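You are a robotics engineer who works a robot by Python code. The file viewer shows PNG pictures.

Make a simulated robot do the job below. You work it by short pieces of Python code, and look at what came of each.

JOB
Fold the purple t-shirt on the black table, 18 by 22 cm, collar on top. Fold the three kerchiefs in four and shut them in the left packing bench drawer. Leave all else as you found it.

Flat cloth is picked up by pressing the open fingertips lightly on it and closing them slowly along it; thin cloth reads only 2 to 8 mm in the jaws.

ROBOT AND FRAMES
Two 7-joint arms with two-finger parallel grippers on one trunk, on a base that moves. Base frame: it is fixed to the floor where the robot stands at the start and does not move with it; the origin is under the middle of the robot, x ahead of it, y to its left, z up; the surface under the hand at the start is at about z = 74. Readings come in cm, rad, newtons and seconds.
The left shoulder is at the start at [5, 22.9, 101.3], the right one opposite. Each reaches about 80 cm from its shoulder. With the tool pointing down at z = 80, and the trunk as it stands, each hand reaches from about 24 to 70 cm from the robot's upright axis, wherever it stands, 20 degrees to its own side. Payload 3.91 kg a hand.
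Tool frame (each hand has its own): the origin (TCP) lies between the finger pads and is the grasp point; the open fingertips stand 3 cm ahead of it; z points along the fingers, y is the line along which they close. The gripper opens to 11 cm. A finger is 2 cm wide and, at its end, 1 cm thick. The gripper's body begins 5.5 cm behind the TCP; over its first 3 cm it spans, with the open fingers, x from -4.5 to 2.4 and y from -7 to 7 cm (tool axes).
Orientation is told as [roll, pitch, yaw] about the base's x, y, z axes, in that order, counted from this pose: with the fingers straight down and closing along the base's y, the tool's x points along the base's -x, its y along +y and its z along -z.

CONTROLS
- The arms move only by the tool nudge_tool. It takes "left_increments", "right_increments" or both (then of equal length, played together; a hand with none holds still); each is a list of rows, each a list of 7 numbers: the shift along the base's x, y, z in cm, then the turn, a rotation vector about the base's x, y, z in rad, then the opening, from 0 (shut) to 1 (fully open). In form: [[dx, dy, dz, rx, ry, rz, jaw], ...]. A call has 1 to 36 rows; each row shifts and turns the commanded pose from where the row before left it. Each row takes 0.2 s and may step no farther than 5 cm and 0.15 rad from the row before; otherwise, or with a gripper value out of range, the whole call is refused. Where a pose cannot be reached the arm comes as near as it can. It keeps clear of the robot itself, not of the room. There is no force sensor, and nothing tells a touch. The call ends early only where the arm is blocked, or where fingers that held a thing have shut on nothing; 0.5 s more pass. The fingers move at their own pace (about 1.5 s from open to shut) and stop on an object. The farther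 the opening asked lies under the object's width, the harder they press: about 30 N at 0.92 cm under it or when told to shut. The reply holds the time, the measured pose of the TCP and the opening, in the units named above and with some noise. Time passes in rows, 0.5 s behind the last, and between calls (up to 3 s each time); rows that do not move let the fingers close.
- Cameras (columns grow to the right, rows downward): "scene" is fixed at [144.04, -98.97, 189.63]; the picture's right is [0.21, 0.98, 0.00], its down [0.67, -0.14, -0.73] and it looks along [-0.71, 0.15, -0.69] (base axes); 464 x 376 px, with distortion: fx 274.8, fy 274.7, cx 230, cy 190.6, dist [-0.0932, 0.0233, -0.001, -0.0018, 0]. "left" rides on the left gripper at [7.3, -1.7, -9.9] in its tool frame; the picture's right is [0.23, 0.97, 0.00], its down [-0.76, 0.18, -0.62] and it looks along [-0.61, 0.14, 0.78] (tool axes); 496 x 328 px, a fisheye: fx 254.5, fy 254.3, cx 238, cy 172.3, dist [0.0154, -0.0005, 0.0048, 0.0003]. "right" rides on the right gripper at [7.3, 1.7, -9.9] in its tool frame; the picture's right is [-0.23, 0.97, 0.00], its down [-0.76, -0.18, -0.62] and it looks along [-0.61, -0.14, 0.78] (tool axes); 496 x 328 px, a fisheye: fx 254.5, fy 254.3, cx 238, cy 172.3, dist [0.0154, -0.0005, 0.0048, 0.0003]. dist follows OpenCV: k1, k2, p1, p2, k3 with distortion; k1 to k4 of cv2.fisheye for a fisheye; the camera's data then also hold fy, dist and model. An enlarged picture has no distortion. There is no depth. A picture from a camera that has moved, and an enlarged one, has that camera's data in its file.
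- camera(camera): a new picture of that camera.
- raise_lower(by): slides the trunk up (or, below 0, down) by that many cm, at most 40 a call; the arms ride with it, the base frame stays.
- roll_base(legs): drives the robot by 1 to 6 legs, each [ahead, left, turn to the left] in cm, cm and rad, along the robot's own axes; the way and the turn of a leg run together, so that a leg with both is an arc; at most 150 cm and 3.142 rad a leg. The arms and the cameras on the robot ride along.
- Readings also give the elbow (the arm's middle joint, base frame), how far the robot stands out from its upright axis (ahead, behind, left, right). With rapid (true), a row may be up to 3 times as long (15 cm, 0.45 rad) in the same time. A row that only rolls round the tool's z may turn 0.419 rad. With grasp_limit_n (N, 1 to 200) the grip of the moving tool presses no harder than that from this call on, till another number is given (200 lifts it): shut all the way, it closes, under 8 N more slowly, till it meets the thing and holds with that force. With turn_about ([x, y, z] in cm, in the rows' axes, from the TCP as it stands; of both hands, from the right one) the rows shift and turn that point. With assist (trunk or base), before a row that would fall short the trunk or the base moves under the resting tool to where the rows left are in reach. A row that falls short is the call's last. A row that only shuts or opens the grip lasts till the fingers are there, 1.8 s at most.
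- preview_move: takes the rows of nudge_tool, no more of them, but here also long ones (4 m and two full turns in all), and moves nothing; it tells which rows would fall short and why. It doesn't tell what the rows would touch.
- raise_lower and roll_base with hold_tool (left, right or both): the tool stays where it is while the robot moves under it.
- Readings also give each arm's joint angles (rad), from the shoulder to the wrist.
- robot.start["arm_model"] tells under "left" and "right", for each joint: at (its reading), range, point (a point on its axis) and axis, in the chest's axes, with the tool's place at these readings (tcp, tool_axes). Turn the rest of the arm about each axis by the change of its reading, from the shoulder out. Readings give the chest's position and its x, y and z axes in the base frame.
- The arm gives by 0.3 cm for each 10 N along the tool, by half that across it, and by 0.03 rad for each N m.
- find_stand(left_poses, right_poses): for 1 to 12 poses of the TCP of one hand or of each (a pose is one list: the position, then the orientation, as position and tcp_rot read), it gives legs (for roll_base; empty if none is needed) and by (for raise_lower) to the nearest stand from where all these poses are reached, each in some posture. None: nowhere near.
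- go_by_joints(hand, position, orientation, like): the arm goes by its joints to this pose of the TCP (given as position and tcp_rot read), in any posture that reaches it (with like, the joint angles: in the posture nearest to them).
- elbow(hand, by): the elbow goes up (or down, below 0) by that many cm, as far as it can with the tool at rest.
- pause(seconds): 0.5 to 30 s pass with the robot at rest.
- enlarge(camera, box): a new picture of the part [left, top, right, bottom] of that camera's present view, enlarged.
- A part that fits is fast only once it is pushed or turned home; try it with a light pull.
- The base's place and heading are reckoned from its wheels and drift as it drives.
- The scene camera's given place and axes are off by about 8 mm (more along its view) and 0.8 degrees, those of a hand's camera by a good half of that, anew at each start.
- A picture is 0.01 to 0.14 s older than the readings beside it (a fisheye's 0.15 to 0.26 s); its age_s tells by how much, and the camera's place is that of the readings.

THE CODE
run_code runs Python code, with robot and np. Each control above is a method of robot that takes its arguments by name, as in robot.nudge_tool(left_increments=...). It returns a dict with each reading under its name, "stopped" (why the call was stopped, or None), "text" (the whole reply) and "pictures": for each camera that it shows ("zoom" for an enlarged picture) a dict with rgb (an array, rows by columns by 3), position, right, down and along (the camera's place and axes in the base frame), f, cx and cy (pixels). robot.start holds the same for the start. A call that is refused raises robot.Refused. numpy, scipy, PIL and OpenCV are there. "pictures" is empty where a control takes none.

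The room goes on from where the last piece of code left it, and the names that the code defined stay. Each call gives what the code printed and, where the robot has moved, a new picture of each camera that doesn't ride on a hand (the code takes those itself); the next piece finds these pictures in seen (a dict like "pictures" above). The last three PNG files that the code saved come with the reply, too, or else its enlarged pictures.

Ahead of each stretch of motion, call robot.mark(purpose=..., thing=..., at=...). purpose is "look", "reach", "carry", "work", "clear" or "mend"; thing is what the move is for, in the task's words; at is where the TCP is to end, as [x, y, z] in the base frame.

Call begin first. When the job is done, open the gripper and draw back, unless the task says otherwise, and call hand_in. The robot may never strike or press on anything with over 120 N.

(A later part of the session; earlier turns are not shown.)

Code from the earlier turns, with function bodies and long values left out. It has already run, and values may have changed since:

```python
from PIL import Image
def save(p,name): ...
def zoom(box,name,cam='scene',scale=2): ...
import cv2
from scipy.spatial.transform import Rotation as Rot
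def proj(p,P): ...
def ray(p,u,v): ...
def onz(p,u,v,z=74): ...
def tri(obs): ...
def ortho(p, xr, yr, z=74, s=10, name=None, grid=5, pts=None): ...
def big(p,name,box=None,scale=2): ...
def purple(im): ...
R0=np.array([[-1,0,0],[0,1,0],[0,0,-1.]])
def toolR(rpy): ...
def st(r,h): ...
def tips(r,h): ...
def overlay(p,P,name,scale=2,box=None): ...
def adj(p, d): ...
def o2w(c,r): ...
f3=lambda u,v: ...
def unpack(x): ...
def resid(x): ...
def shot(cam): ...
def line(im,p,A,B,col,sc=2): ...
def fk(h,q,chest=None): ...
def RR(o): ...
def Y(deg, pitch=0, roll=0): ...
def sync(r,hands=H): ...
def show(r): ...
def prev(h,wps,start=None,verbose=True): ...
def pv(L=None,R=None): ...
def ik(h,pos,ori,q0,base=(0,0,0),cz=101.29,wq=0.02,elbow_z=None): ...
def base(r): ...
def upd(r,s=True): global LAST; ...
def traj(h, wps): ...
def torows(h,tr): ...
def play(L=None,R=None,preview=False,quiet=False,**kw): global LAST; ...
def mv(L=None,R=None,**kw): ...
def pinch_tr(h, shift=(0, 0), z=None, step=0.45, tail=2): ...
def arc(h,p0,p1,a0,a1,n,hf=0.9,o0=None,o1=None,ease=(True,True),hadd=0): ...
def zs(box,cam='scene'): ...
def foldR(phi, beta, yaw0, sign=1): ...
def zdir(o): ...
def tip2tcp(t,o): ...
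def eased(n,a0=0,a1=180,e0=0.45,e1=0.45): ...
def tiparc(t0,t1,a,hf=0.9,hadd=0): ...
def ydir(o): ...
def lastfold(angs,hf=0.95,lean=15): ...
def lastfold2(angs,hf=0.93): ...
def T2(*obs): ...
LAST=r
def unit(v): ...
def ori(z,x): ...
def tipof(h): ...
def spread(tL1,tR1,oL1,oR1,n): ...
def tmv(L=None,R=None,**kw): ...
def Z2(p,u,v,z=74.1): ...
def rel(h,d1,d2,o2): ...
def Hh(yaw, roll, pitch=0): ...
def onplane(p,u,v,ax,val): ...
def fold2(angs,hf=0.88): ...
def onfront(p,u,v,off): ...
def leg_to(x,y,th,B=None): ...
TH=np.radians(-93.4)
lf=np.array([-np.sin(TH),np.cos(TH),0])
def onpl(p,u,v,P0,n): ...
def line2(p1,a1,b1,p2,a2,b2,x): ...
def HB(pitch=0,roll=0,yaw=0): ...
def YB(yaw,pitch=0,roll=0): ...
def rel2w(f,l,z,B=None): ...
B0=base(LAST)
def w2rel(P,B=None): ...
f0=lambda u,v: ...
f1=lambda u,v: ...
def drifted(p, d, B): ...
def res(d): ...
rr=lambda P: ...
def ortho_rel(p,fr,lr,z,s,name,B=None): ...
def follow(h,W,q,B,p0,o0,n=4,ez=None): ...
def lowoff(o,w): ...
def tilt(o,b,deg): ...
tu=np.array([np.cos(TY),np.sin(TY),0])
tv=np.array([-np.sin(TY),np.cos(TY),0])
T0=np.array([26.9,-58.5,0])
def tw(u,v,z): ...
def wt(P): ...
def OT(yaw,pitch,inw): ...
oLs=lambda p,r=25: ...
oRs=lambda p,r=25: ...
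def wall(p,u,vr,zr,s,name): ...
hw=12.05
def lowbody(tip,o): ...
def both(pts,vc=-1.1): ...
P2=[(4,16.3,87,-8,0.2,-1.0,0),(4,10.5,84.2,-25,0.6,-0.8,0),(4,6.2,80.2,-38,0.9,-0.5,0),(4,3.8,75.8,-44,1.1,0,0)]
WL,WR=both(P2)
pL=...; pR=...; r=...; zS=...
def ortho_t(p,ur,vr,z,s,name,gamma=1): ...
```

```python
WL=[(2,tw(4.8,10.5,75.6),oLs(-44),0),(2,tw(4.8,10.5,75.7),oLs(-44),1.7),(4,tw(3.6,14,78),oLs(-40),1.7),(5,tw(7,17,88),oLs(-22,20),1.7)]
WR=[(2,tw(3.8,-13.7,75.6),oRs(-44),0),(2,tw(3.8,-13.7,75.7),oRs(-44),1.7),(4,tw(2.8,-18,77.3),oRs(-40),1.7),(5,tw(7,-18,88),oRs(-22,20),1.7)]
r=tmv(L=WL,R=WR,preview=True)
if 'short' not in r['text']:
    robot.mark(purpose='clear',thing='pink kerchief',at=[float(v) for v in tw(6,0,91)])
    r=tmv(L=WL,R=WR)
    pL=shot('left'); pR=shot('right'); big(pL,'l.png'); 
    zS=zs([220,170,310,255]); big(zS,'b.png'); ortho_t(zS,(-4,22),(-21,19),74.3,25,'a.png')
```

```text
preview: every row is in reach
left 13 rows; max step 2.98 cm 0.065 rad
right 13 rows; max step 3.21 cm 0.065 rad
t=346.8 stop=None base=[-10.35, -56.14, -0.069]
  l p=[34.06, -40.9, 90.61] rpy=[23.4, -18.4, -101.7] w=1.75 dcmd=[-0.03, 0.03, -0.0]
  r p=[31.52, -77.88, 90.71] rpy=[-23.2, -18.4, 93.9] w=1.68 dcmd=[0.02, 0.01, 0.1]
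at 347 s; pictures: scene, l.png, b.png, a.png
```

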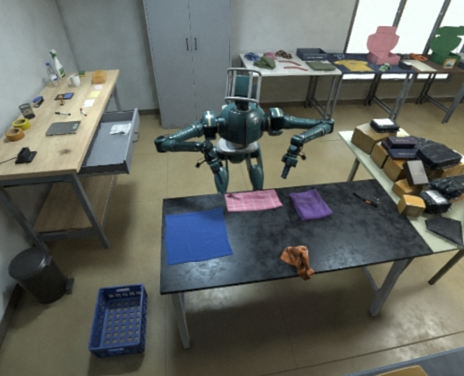

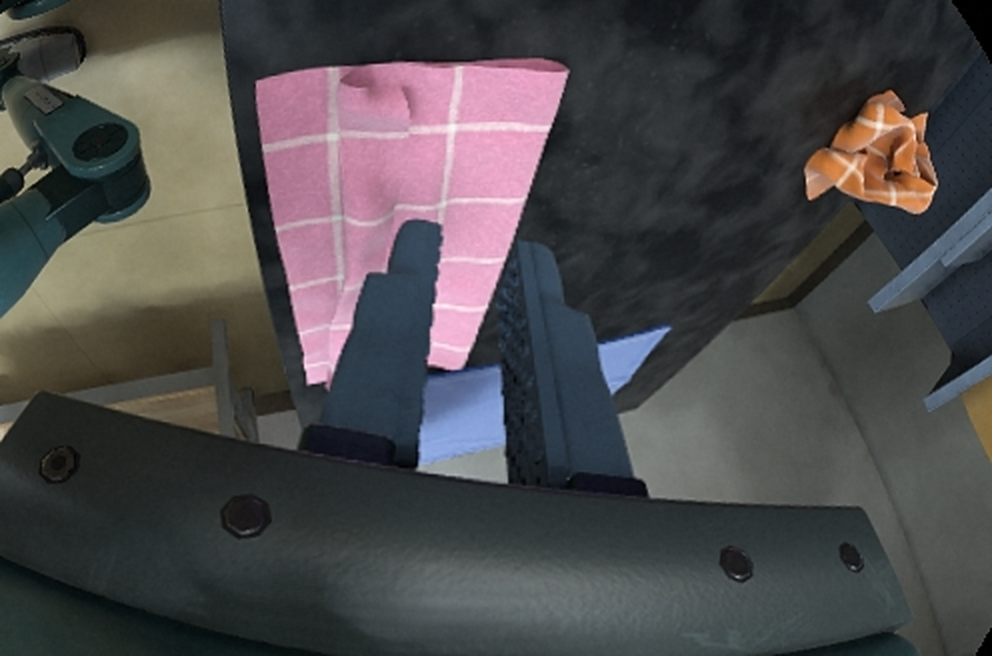

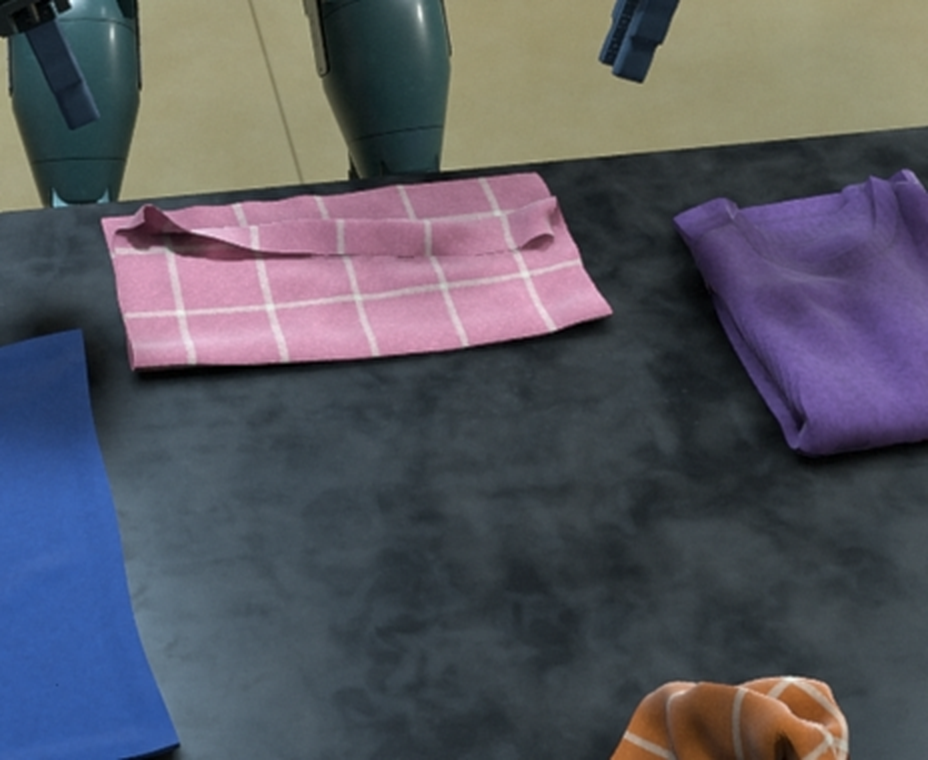

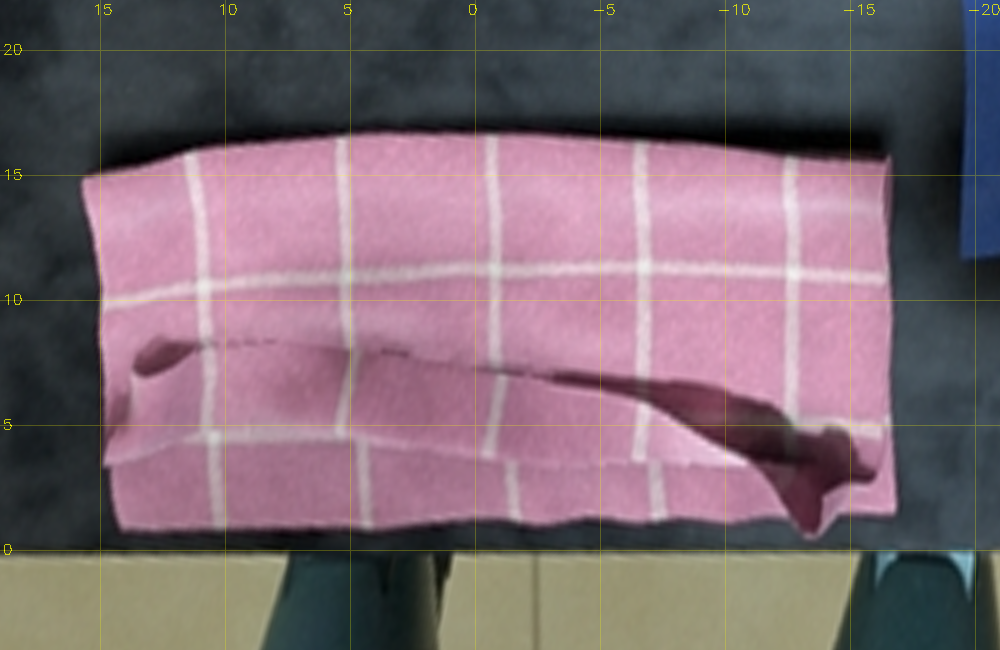

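```python
pR=shot('right'); big(pR,'r.png')
zL=zs([115,20,235,130],'left'); big(zL,'l.png')
zR=zs([260,10,390,140],'right'); big(zR,'a.png')
```

```text
at 347 s; pictures: r.png, l.png, a.png
```

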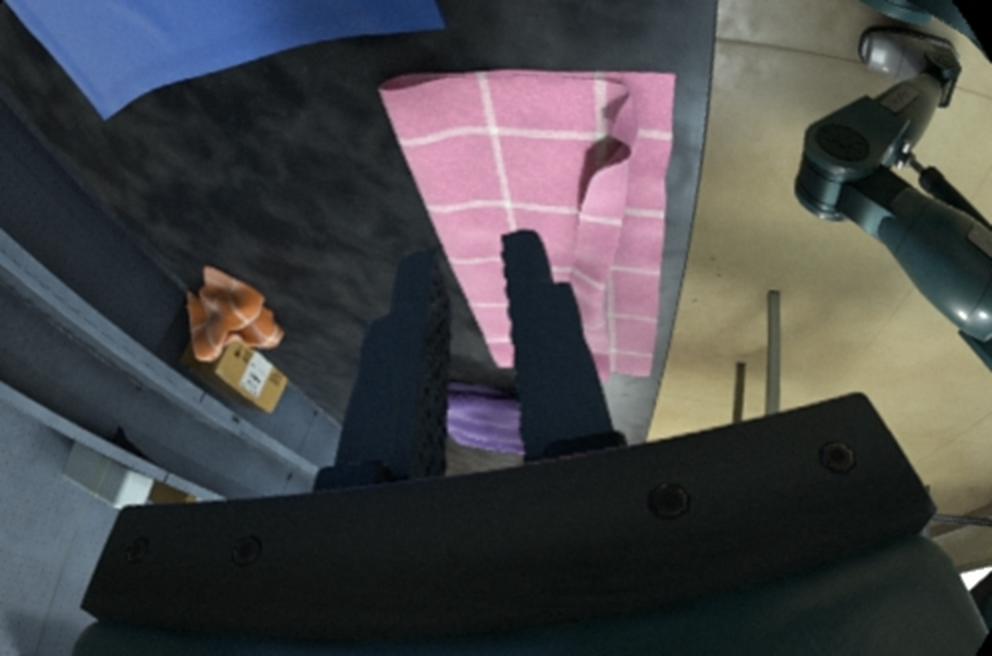

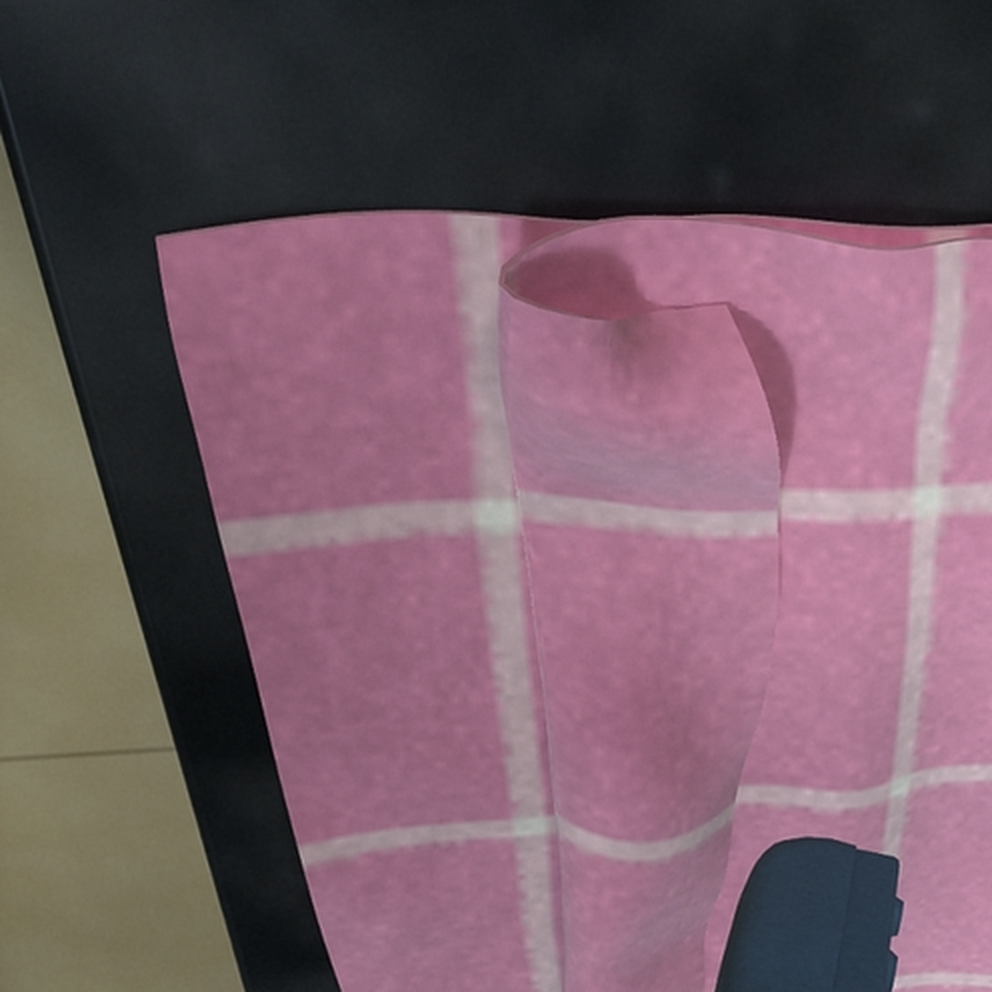

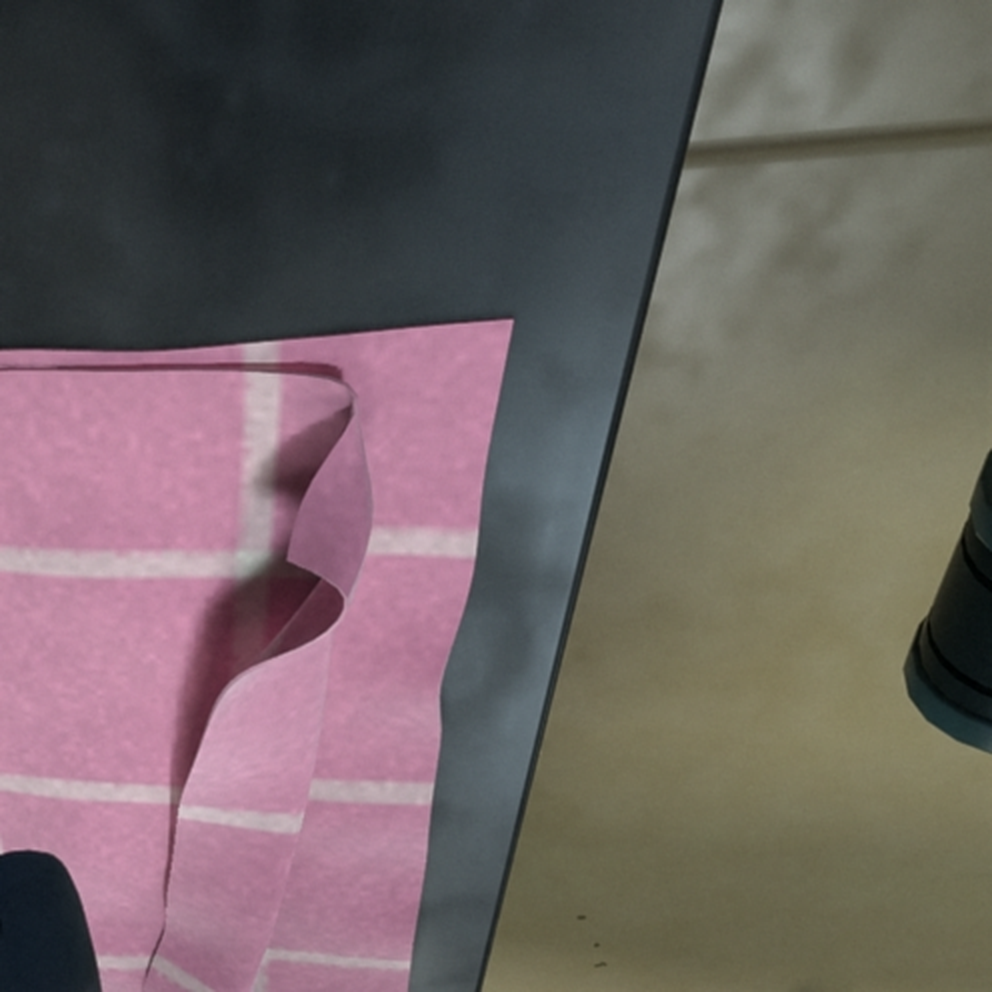

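```python
oPl=lambda r=0: OT(-37,0,-r)
WL=[(8,tw(9,-7,80),oPl(12),1.6),(4,tw(8.3,-11,74.95),oPl(5),1.6),(4,tw(3.9,-11.3,74.8),oPl(3),1.6),(3,tw(3.8,-6.5,74.8),oPl(3),2.0)]
WR=[(6,tw(6,-26,86),oRs(-12,35),1.0),(9,tw(4.5,-25,81),oRs(-8,38),1.0),(4,tw(3.3,-19,78),oRs(-5,38),1.0)]
r=tmv(L=WL+[(3,tw(3.8,-6,74.8),oPl(3),2.0),(12,tw(4.2,17,74.8),oPl(0),2.0)],R=WR+[(3,tw(3.3,-14,74.8),oRs(0,38),1.0)],preview=True)
if 'short' not in r['text']:
    robot.mark(purpose='mend',thing='pink kerchief',at=[float(v) for v in tw(3.8,-6.5,77.8)])
    r=tmv(L=WL,R=WR)
    pL=shot('left'); pR=shot('right'); big(pL,'l.png'); big(pR,'r.png')
    zS=zs([220,170,310,255]); big(zS,'b.png')
```

```text
preview: every row is in reach
left 34 rows; max step 4.03 cm 0.137 rad
right 34 rows; max step 2.32 cm 0.052 rad
t=351.4 stop=None base=[-10.35, -56.14, -0.069]
  l p=[30.2, -65.09, 77.79] rpy=[-2.4, -1.6, -40.8] w=2.05 dcmd=[-0.05, 0.0, -0.01]
  r p=[28.54, -79.53, 80.42] rpy=[-6.4, -37.8, 89.9] w=1.38 dcmd=[0.01, -0.02, 0.06]
at 351 s; pictures: scene, l.png, r.png, b.png
```

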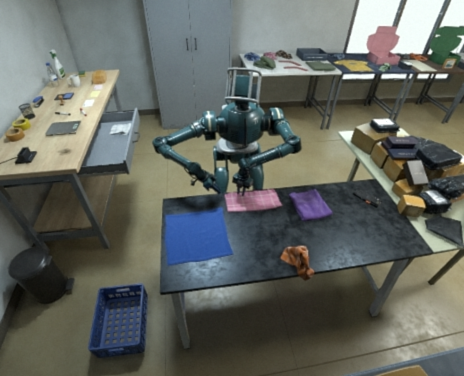

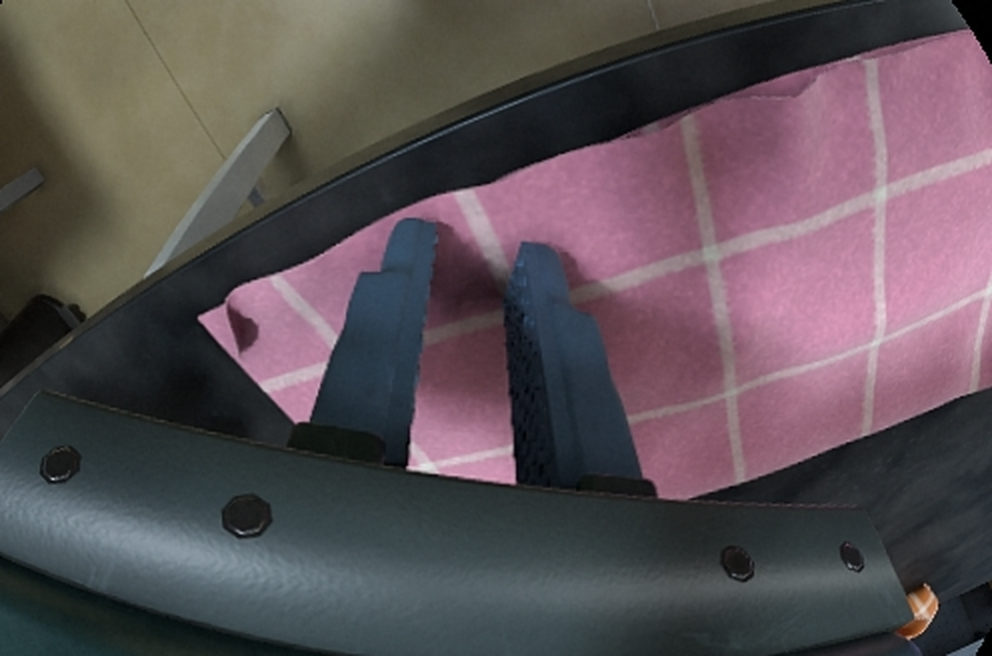

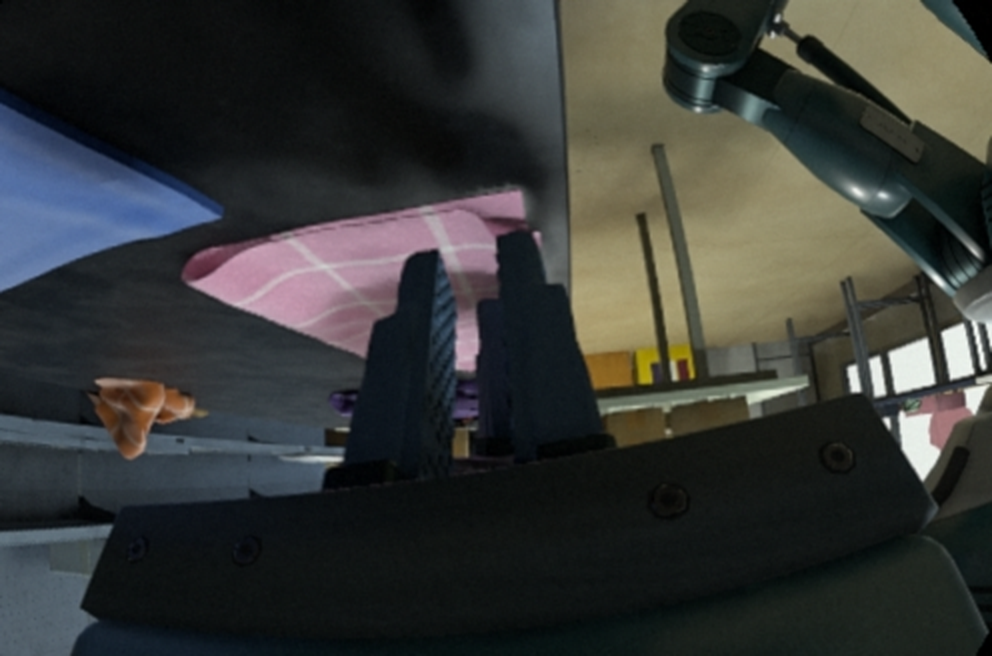

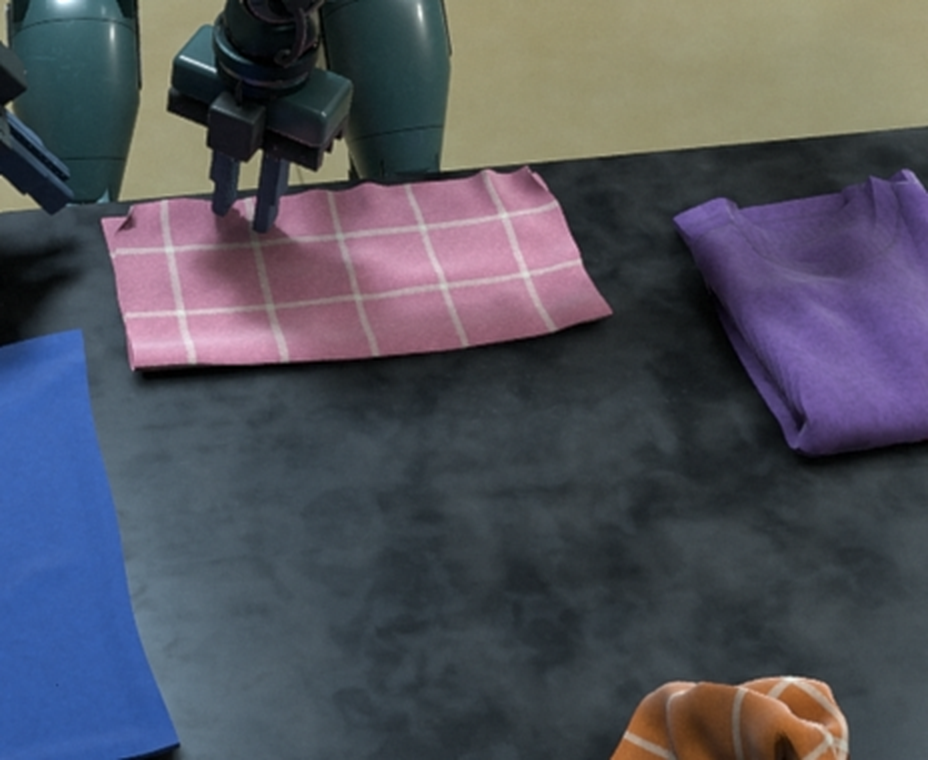

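```python
WL=[(3,tw(4.5,-4,79),OT(-37,0,-5),2.0),(8,tw(7,22,94),OT(-25,-10,-10),3.0)]
WR=[(4,tw(4,-20,83),OT(70,-5,28),2.5),(5,tw(7,-10,83),OT(32,-2,14),5),(5,tw(9.2,-1.2,78),OT(0,0,0),5.6),(3,tw(9.2,-1.0,74.1),OT(0,0,0),5.6)]
r=tmv(L=WL,R=WR,preview=True)
if 'short' not in r['text']:
    robot.mark(purpose='reach',thing='pink kerchief',at=[float(v) for v in tw(9.2,-1,77.1)])
    r=tmv(L=WL,R=WR)
    pL=shot('left'); pR=shot('right'); big(pL,'l.png'); big(pR,'r.png')
    zS=zs([220,170,310,255]); ortho_t(zS,(-4,22),(-21,19),74.3,25,'a.png')
```

```text
preview: every row is in reach
left 17 rows; max step 4.75 cm 0.034 rad
right 17 rows; max step 2.90 cm 0.145 rad
t=355.3 stop=None base=[-10.35, -56.14, -0.069]
  l p=[34.83, -36.47, 96.89] rpy=[-4.8, -13.0, -29.5] w=3.06 dcmd=[-0.11, 0.02, -0.02]
  r p=[36.01, -60.17, 77.17] rpy=[0.0, 0.0, -4.2] w=5.45 dcmd=[0.0, -0.03, 0.07]
at 355 s; pictures: scene, l.png, r.png, a.png
```

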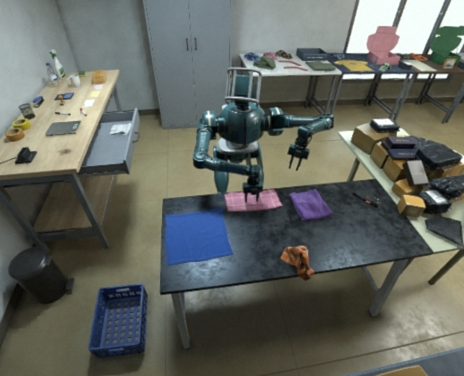

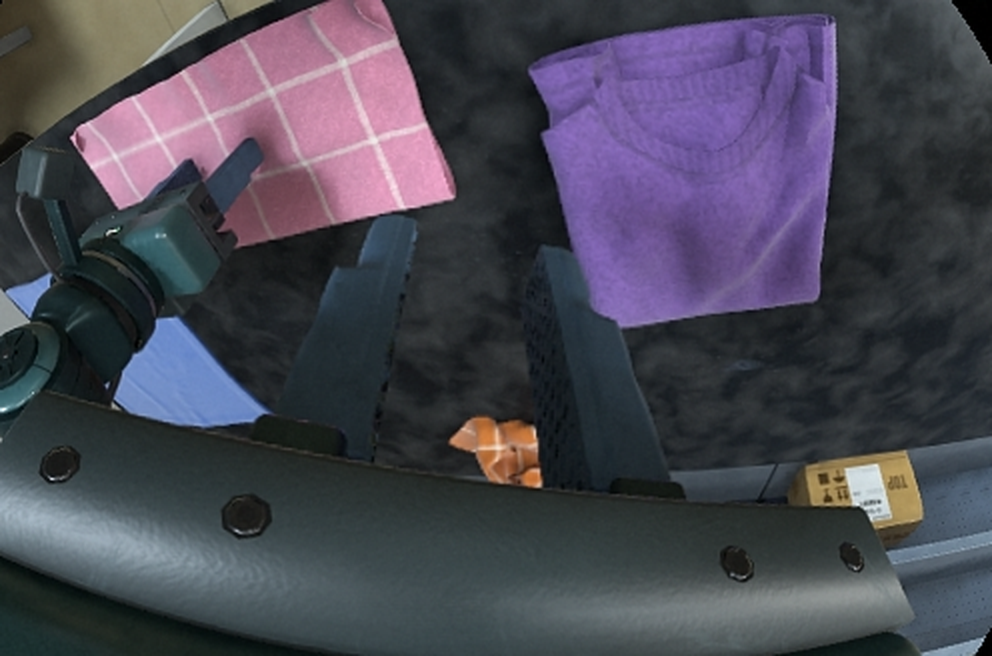

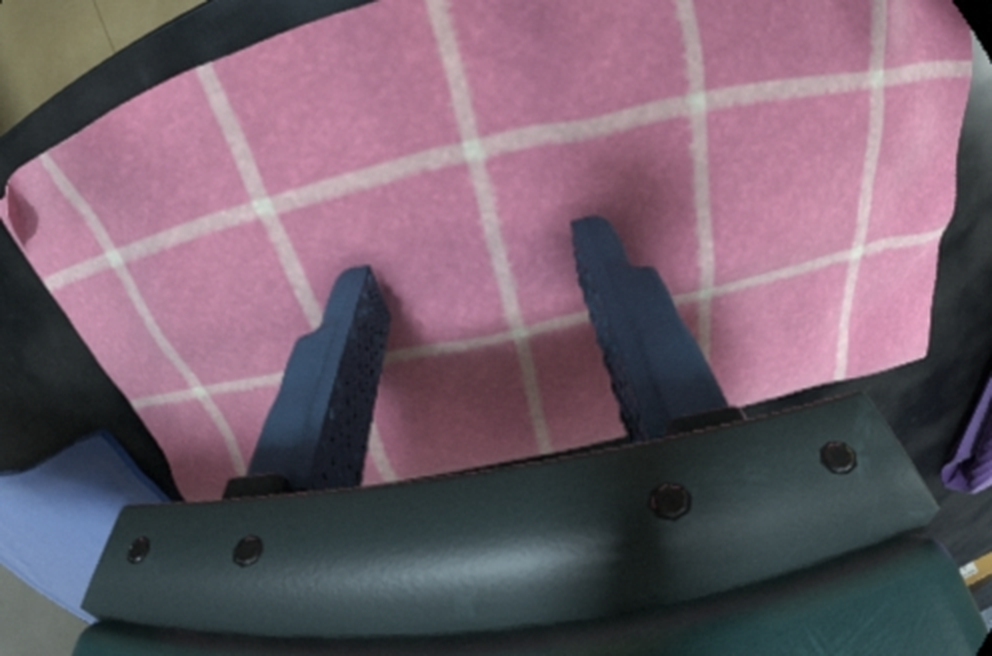

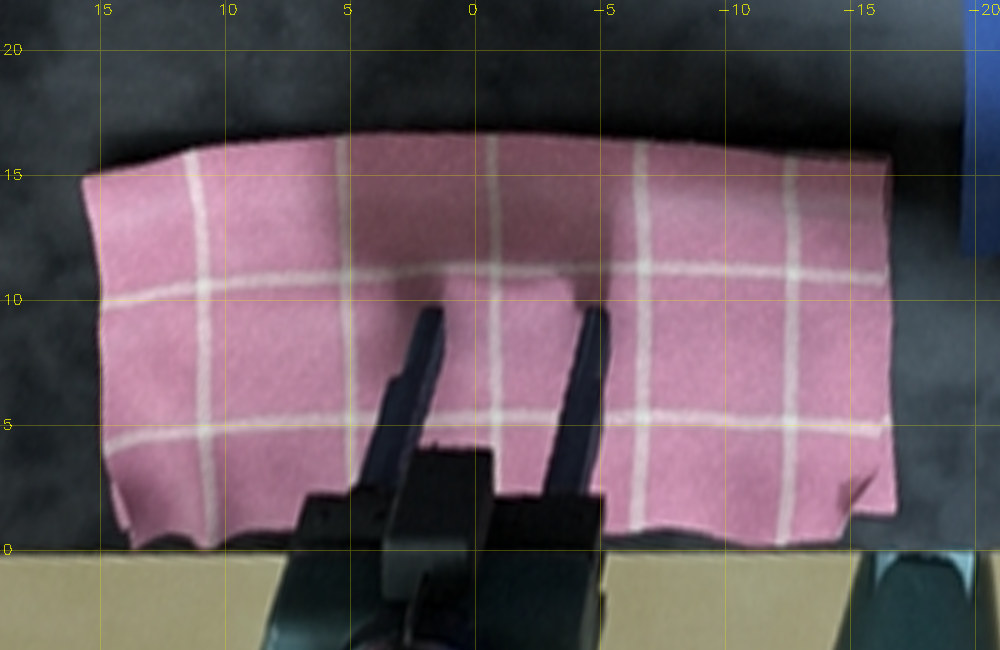

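```python
robot.mark(purpose='work',thing='pink kerchief',at=[float(v) for v in tw(9.2,-1,96)])
r=play(R=pinch_tr('right',z=76.93,step=0.42))
zR=zs([170,40,300,170],'right'); big(zR,'r0.png',scale=1.5)
r=tmv(R=[(6,tw(9.2,-1,81),OT(0,0,0),0)])
pL=shot('left'); pR=shot('right'); big(pR,'r.png')
zS=zs([228,175,298,235]); big(zS,'b.png')
```

```text
t=369.1 stop=None base=[-10.35, -56.14, -0.069]
  l p=[34.82, -36.46, 96.89] rpy=[-4.8, -13.0, -29.5] w=3.06 dcmd=[-0.12, 0.03, -0.02]
  r p=[36.07, -60.06, 77.14] rpy=[0.0, -0.1, -4.1] w=0.85 dcmd=[0.06, 0.08, 0.21]
t=370.8 stop=None base=[-10.35, -56.14, -0.069]
  l p=[34.84, -36.47, 96.88] rpy=[-4.8, -13.0, -29.5] w=3.06 dcmd=[-0.1, 0.02, -0.03]
  r p=[35.98, -60.13, 84.02] rpy=[-0.1, 0.0, -4.1] w=0.32 dcmd=[-0.03, 0.01, 0.02]
at 371 s; pictures: scene, r0.png, r.png, b.png
```

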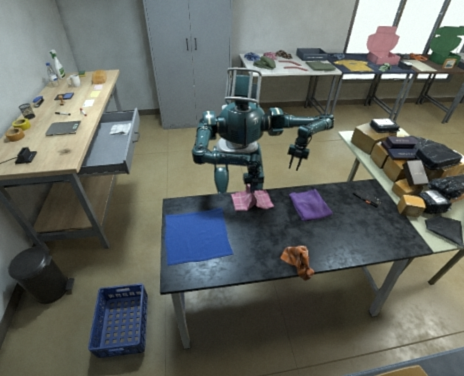

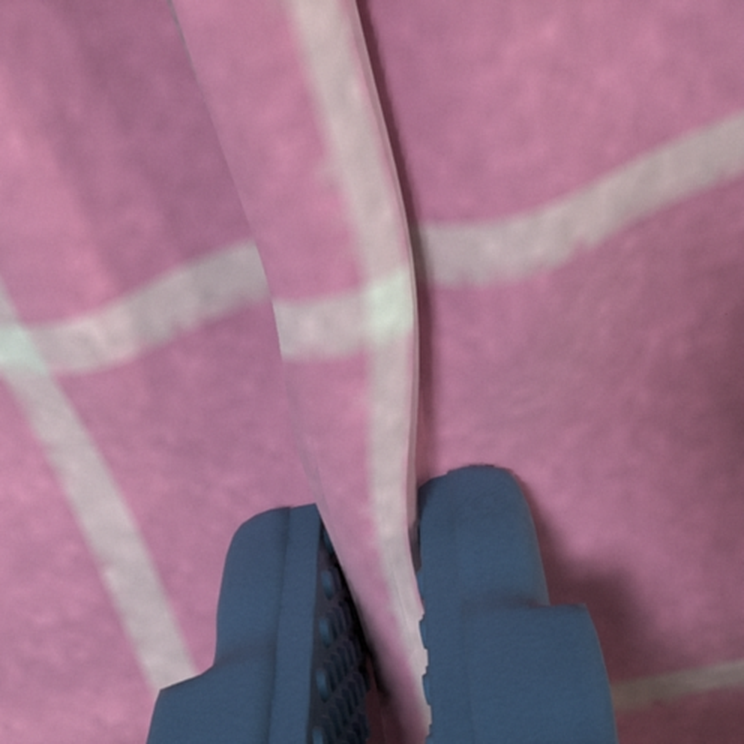

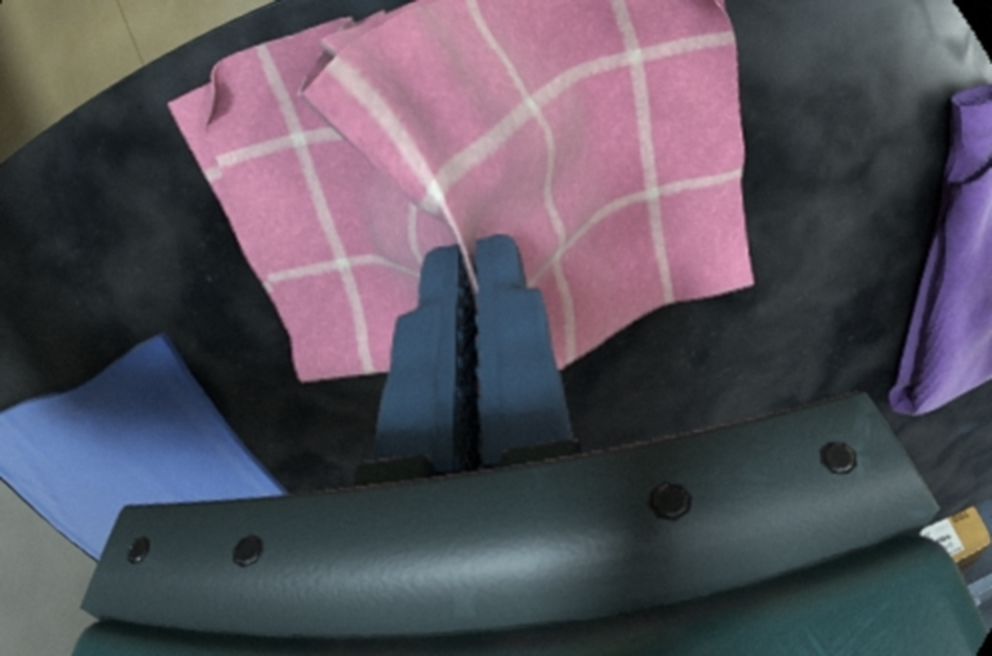

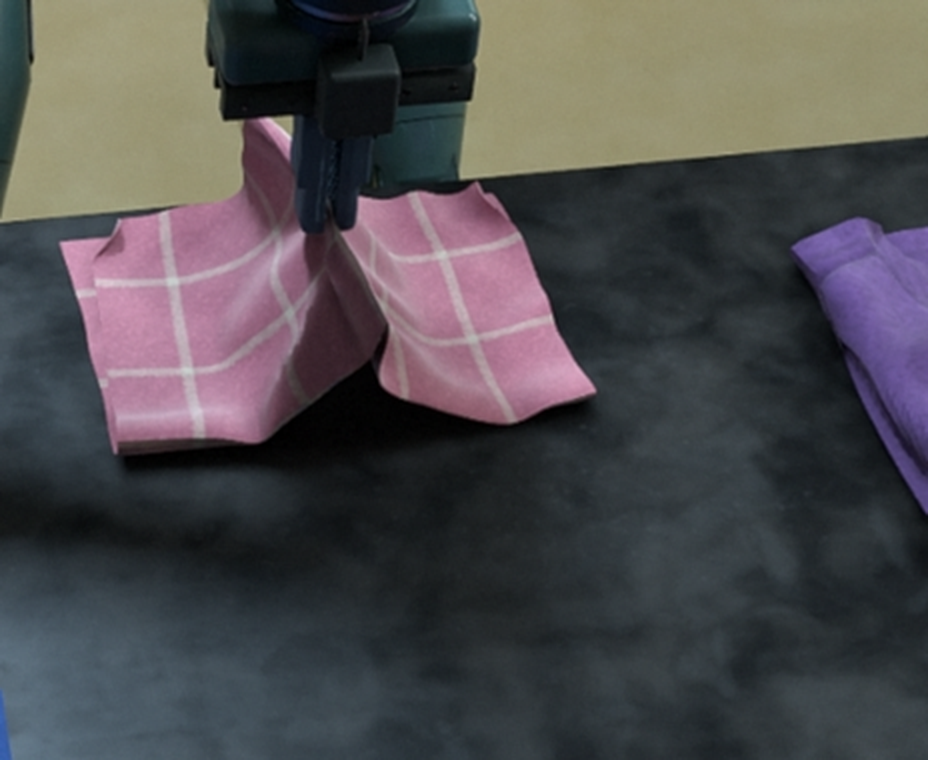

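```python
r=tmv(R=[(8,tw(9.2,-1,95),OT(0,0,0),0)])
pL=shot('left'); pR=shot('right'); big(pR,'r.png'); big(pL,'l.png')
zS=zs([228,160,298,220]); a=(255*(np.asarray(zS['rgb'])/255.)**0.7).astype(np.uint8); Image.fromarray(a).resize((928,760),Image.LANCZOS).save('b.png')
```

```text
t=373.1 stop=None base=[-10.35, -56.14, -0.069]
  l p=[34.84, -36.48, 96.89] rpy=[-4.8, -13.0, -29.5] w=3.06 dcmd=[-0.1, 0.01, -0.02]
  r p=[36.0, -60.15, 98.03] rpy=[-0.2, 0.1, -4.1] w=0.32 dcmd=[-0.01, -0.01, 0.03]
at 374 s; pictures: scene, r.png, l.png, b.png
```

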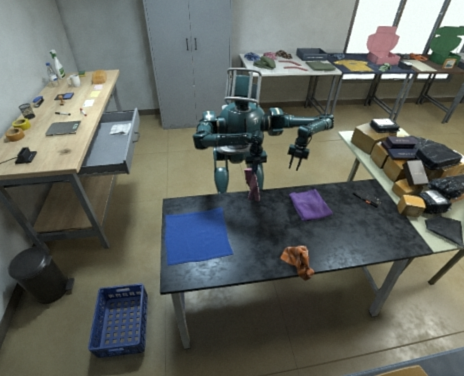

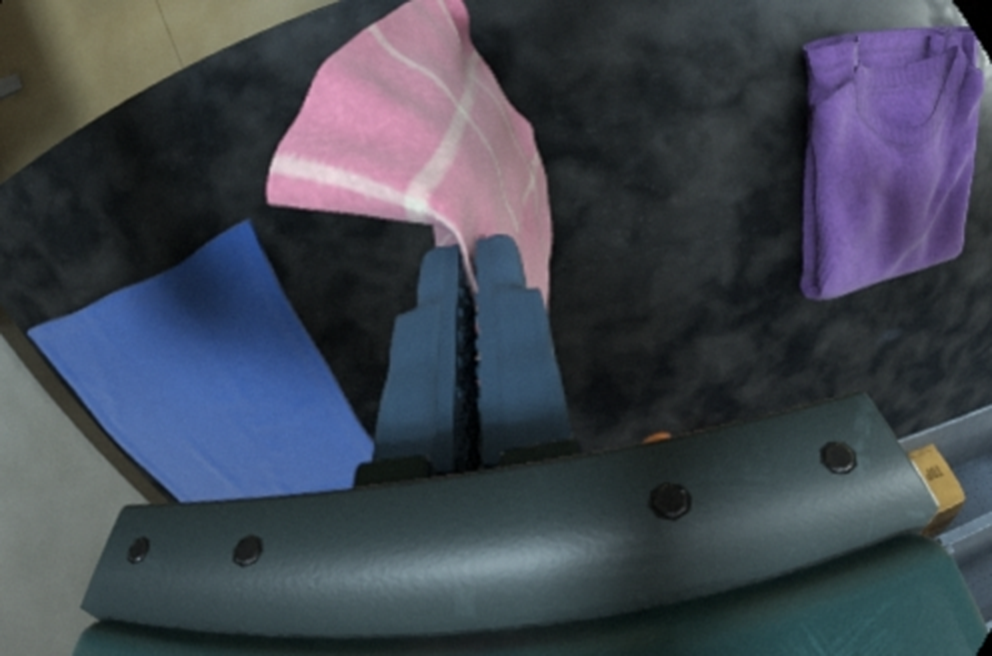

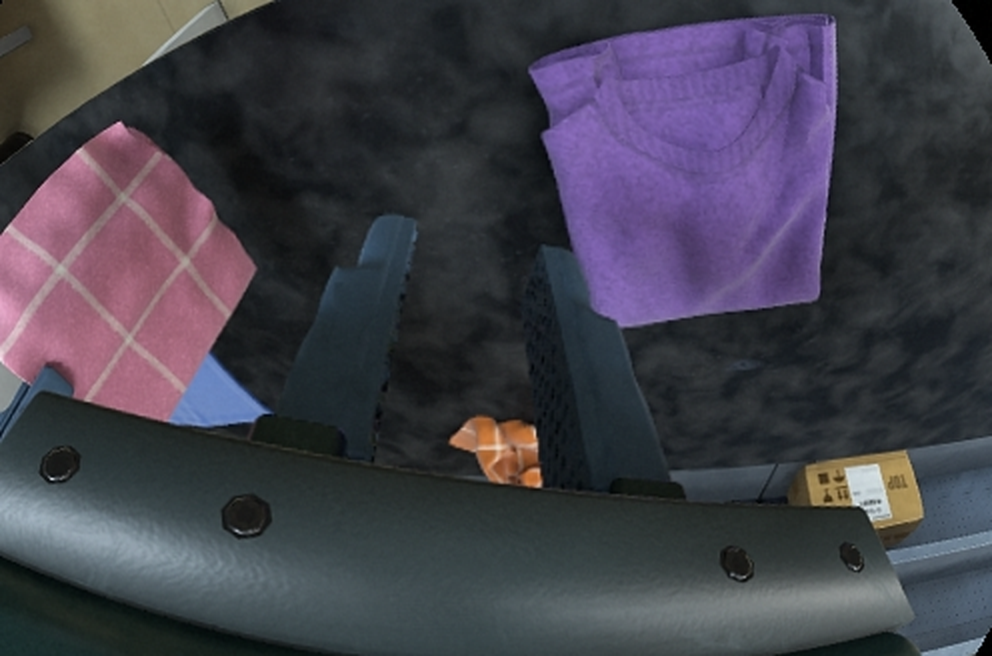

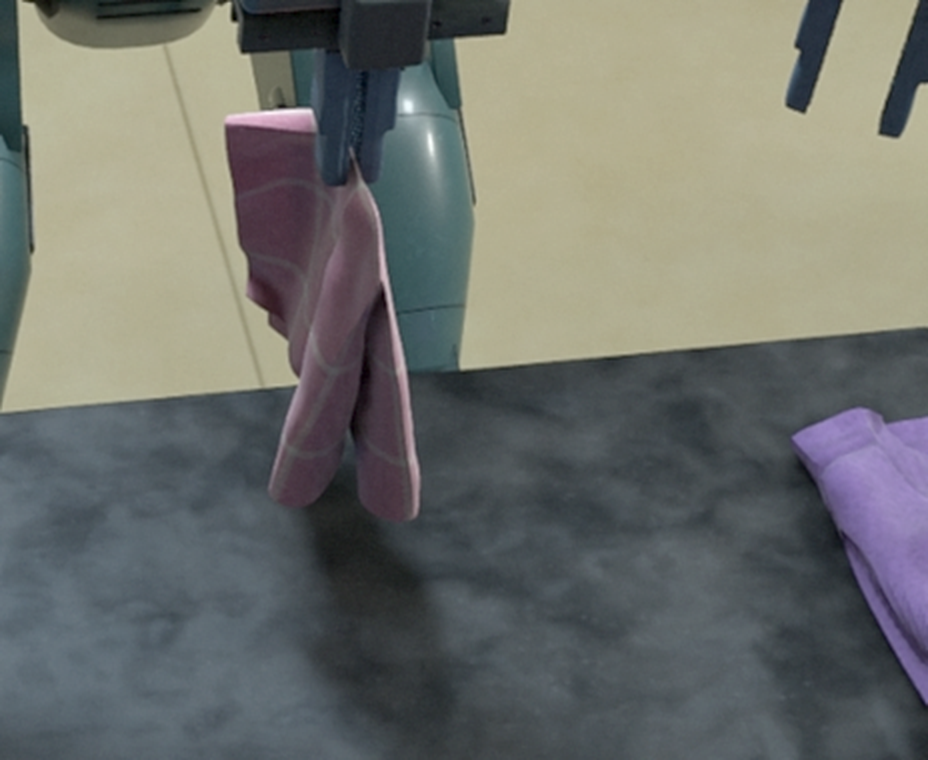

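```python
B=base(LAST); Rb=Rot.from_euler('z',B[2]); rb=lambda f,l,z: np.array([B[0],B[1],0])+Rb.apply([f,l,z])
WR=[(11,rb(48,-4,101),Rb*Y(90,-3,5),0),(11,rb(49,-5,103),Rb*Y(180,-3,12),0)]
WL=[(22,rb(44,28,99),Rb*Y(-35,-10,-15),3)]
r=tmv(L=WL,R=WR,preview=True)
if 'short' not in r['text']:
    tg=np.array([B0[0],B0[1],0])+8*lf
    robot.mark(purpose='carry',thing='pink kerchief',at=[float(v) for v in rel2w(52,8,77,B0)])
    r=tmv(L=WL,R=WR); print(r['right_joint angles'])
    leg=leg_to(tg[0],tg[1]+1.5,TH); print(leg)
    r=upd(robot.roll_base(legs=[leg])); print(r['text'][-200:])
    pL=shot('left'); pR=shot('right'); big(pR,'r.png'); big(pL,'l.png')
    z1=zs([90,70,170,170]); big(z1,'z1.png')
```

```text
preview: every row is in reach
left 22 rows; max step 0.48 cm 0.007 rad
right 22 rows; max step 0.81 cm 0.143 rad
t=378.6 stop=None base=[-10.35, -56.14, -0.069]
  l p=[34.89, -30.34, 101.83] rpy=[-6.9, -16.5, -36.9] w=3.06 dcmd=[-0.12, 0.1, -0.02]
  r p=[38.04, -65.09, 106.0] rpy=[-12.0, 3.2, 175.4] w=0.25 dcmd=[0.05, 0.03, 0.07]
[1.873, 0.354, -1.265, 1.316, 1.82, -1.82, -2.066]
[-0.08053548648396586, -56.96425625779123, -1.561137521362704]
t=384.3 stop=None base=[-49.2, -90.11, -1.631]
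  l p=[-23.15, -134.99, 101.83] rpy=[-6.9, -16.5, -126.5] w=3.06 dcmd=[0.0, 0.0, 0.0]
  r p=[-57.84, -138.35, 105.95] rpy=[-12.0, 3.2, 85.7] w=0.25 dcmd=[0.0, 0.0, 0.0]
49.2, -90.11, -1.631]
stands out: [59.0, 30.0, 56.0, 39.0]
chest position: [-49.03, -89.59, 101.46]
chest axes: [[-0.0632, -0.998, 0.0], [0.998, -0.0632, -0.0002], [0.0002, 0.0, 1.0]]
cut short: leg 1
at 386 s; pictures: scene, r.png, l.png, z1.png
```

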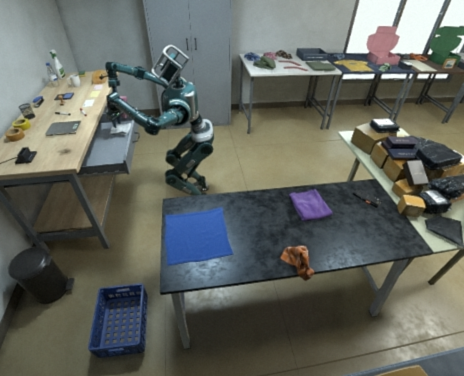

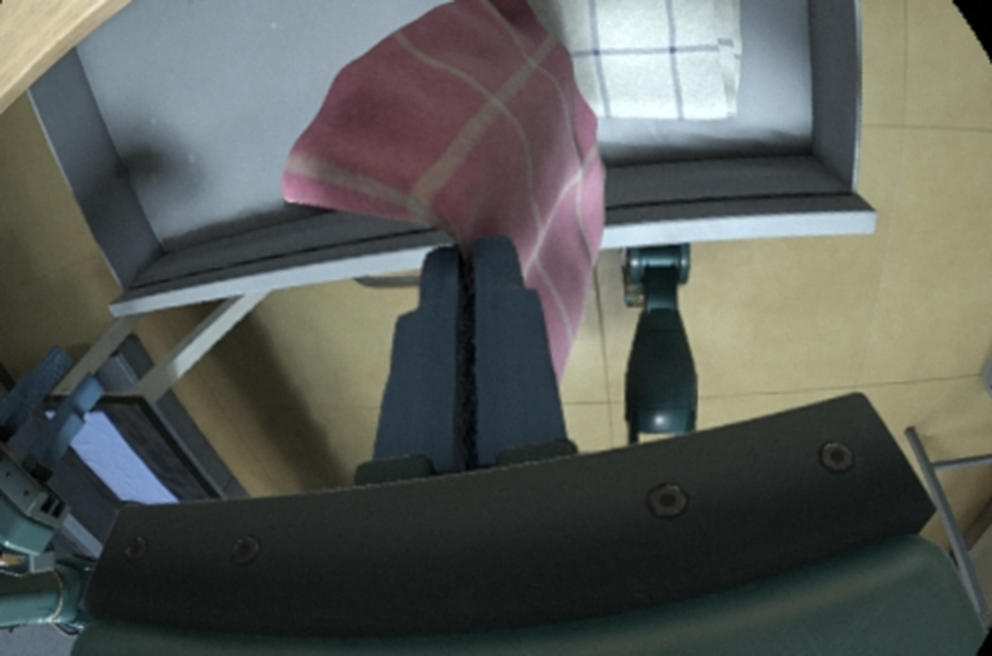

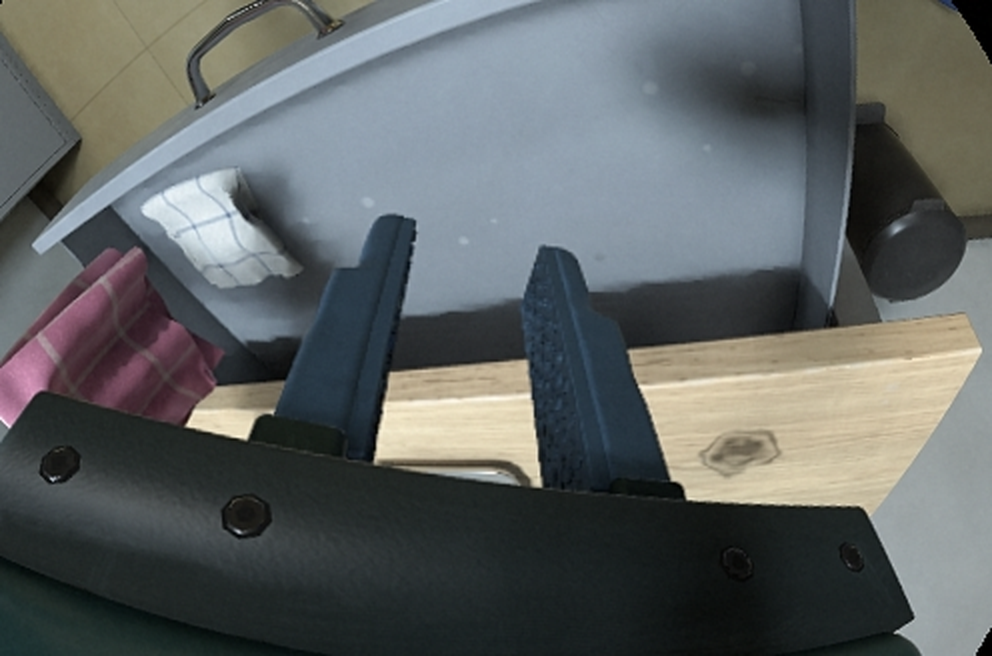

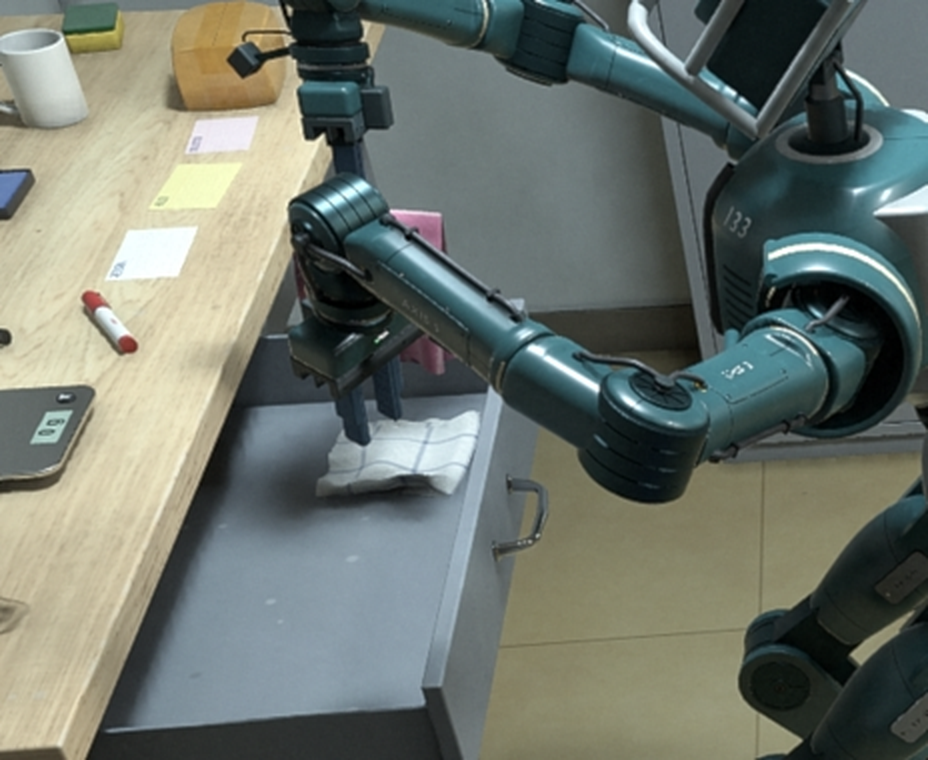

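```python
old=np.array([[55.0,14.2],[61.6,21.2],[60.2,25.0]])
new=np.array([onz(pL,u/2-.25,v/2-.25,72.7) for u,v in [(367,203),(463,240),(494,220)]])
print([w2rel(p,B0).round(1) for p in new])
print('left wall',[w2rel(onz(pL,u/2-.25,v/2-.25,72.7),B0).round(1) for u,v in [(803,50),(804,250)]])
print('front top in',[w2rel(onz(pR,u/2-.25,v/2-.25,84),B0).round(1) for u,v in [(111,303),(300,262),(700,217),(876,210)]])
print('front top L',[w2rel(onz(pL,u/2-.25,v/2-.25,84),B0).round(1) for u,v in [(40,252),(250,110),(450,25)]])
print('bench edge',[w2rel(onz(pL,u/2-.25,v/2-.25,88),B0).round(1) for u,v in [(200,410),(450,402),(700,383),(981,350)]])
print('white',[w2rel(onz(pR,u/2-.25,v/2-.25,73.5),B0).round(1) for u,v in [(737,116),(604,54),(674,50)]],[w2rel(onz(pL,u/2-.25,v/2-.25,73),B0).round(1) for u,v in [(302,270),(243,178)]])
zL=zs([0,110,120,215],'left'); big(zL,'l.png')
```

```text
[array([54.6, 14.1, 72.7]), array([61.3, 21.2, 72.7]), array([59.8, 25. , 72.7])]
left wall [array([49.4, 52.5, 72.7]), array([68.6, 52.6, 72.7])]
front top in [array([39.7, 52.1, 84. ]), array([40.1, 23.3, 84. ]), array([39.9, -6.8, 84. ]), array([ 39.9, -19.5,  84. ])]
front top L [array([ 39.3, -19.1,  84. ]), array([39.3, 19. , 84. ]), array([39.6, 32.5, 84. ])]
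bench edge [array([ 65. , -12.6,  88. ]), array([65.6, 21.3, 88. ]), array([65.6, 41.1, 88. ]), array([65.6, 63.3, 88. ])]
white [array([ 43.9, -12. ,  73.5]), array([49.8, -1.9, 73.5]), array([49.6, -7.4, 73.5])] [array([60.1,  1.5, 73. ]), array([47.2,  3.3, 73. ])]
at 387 s; pictures: l.png
```

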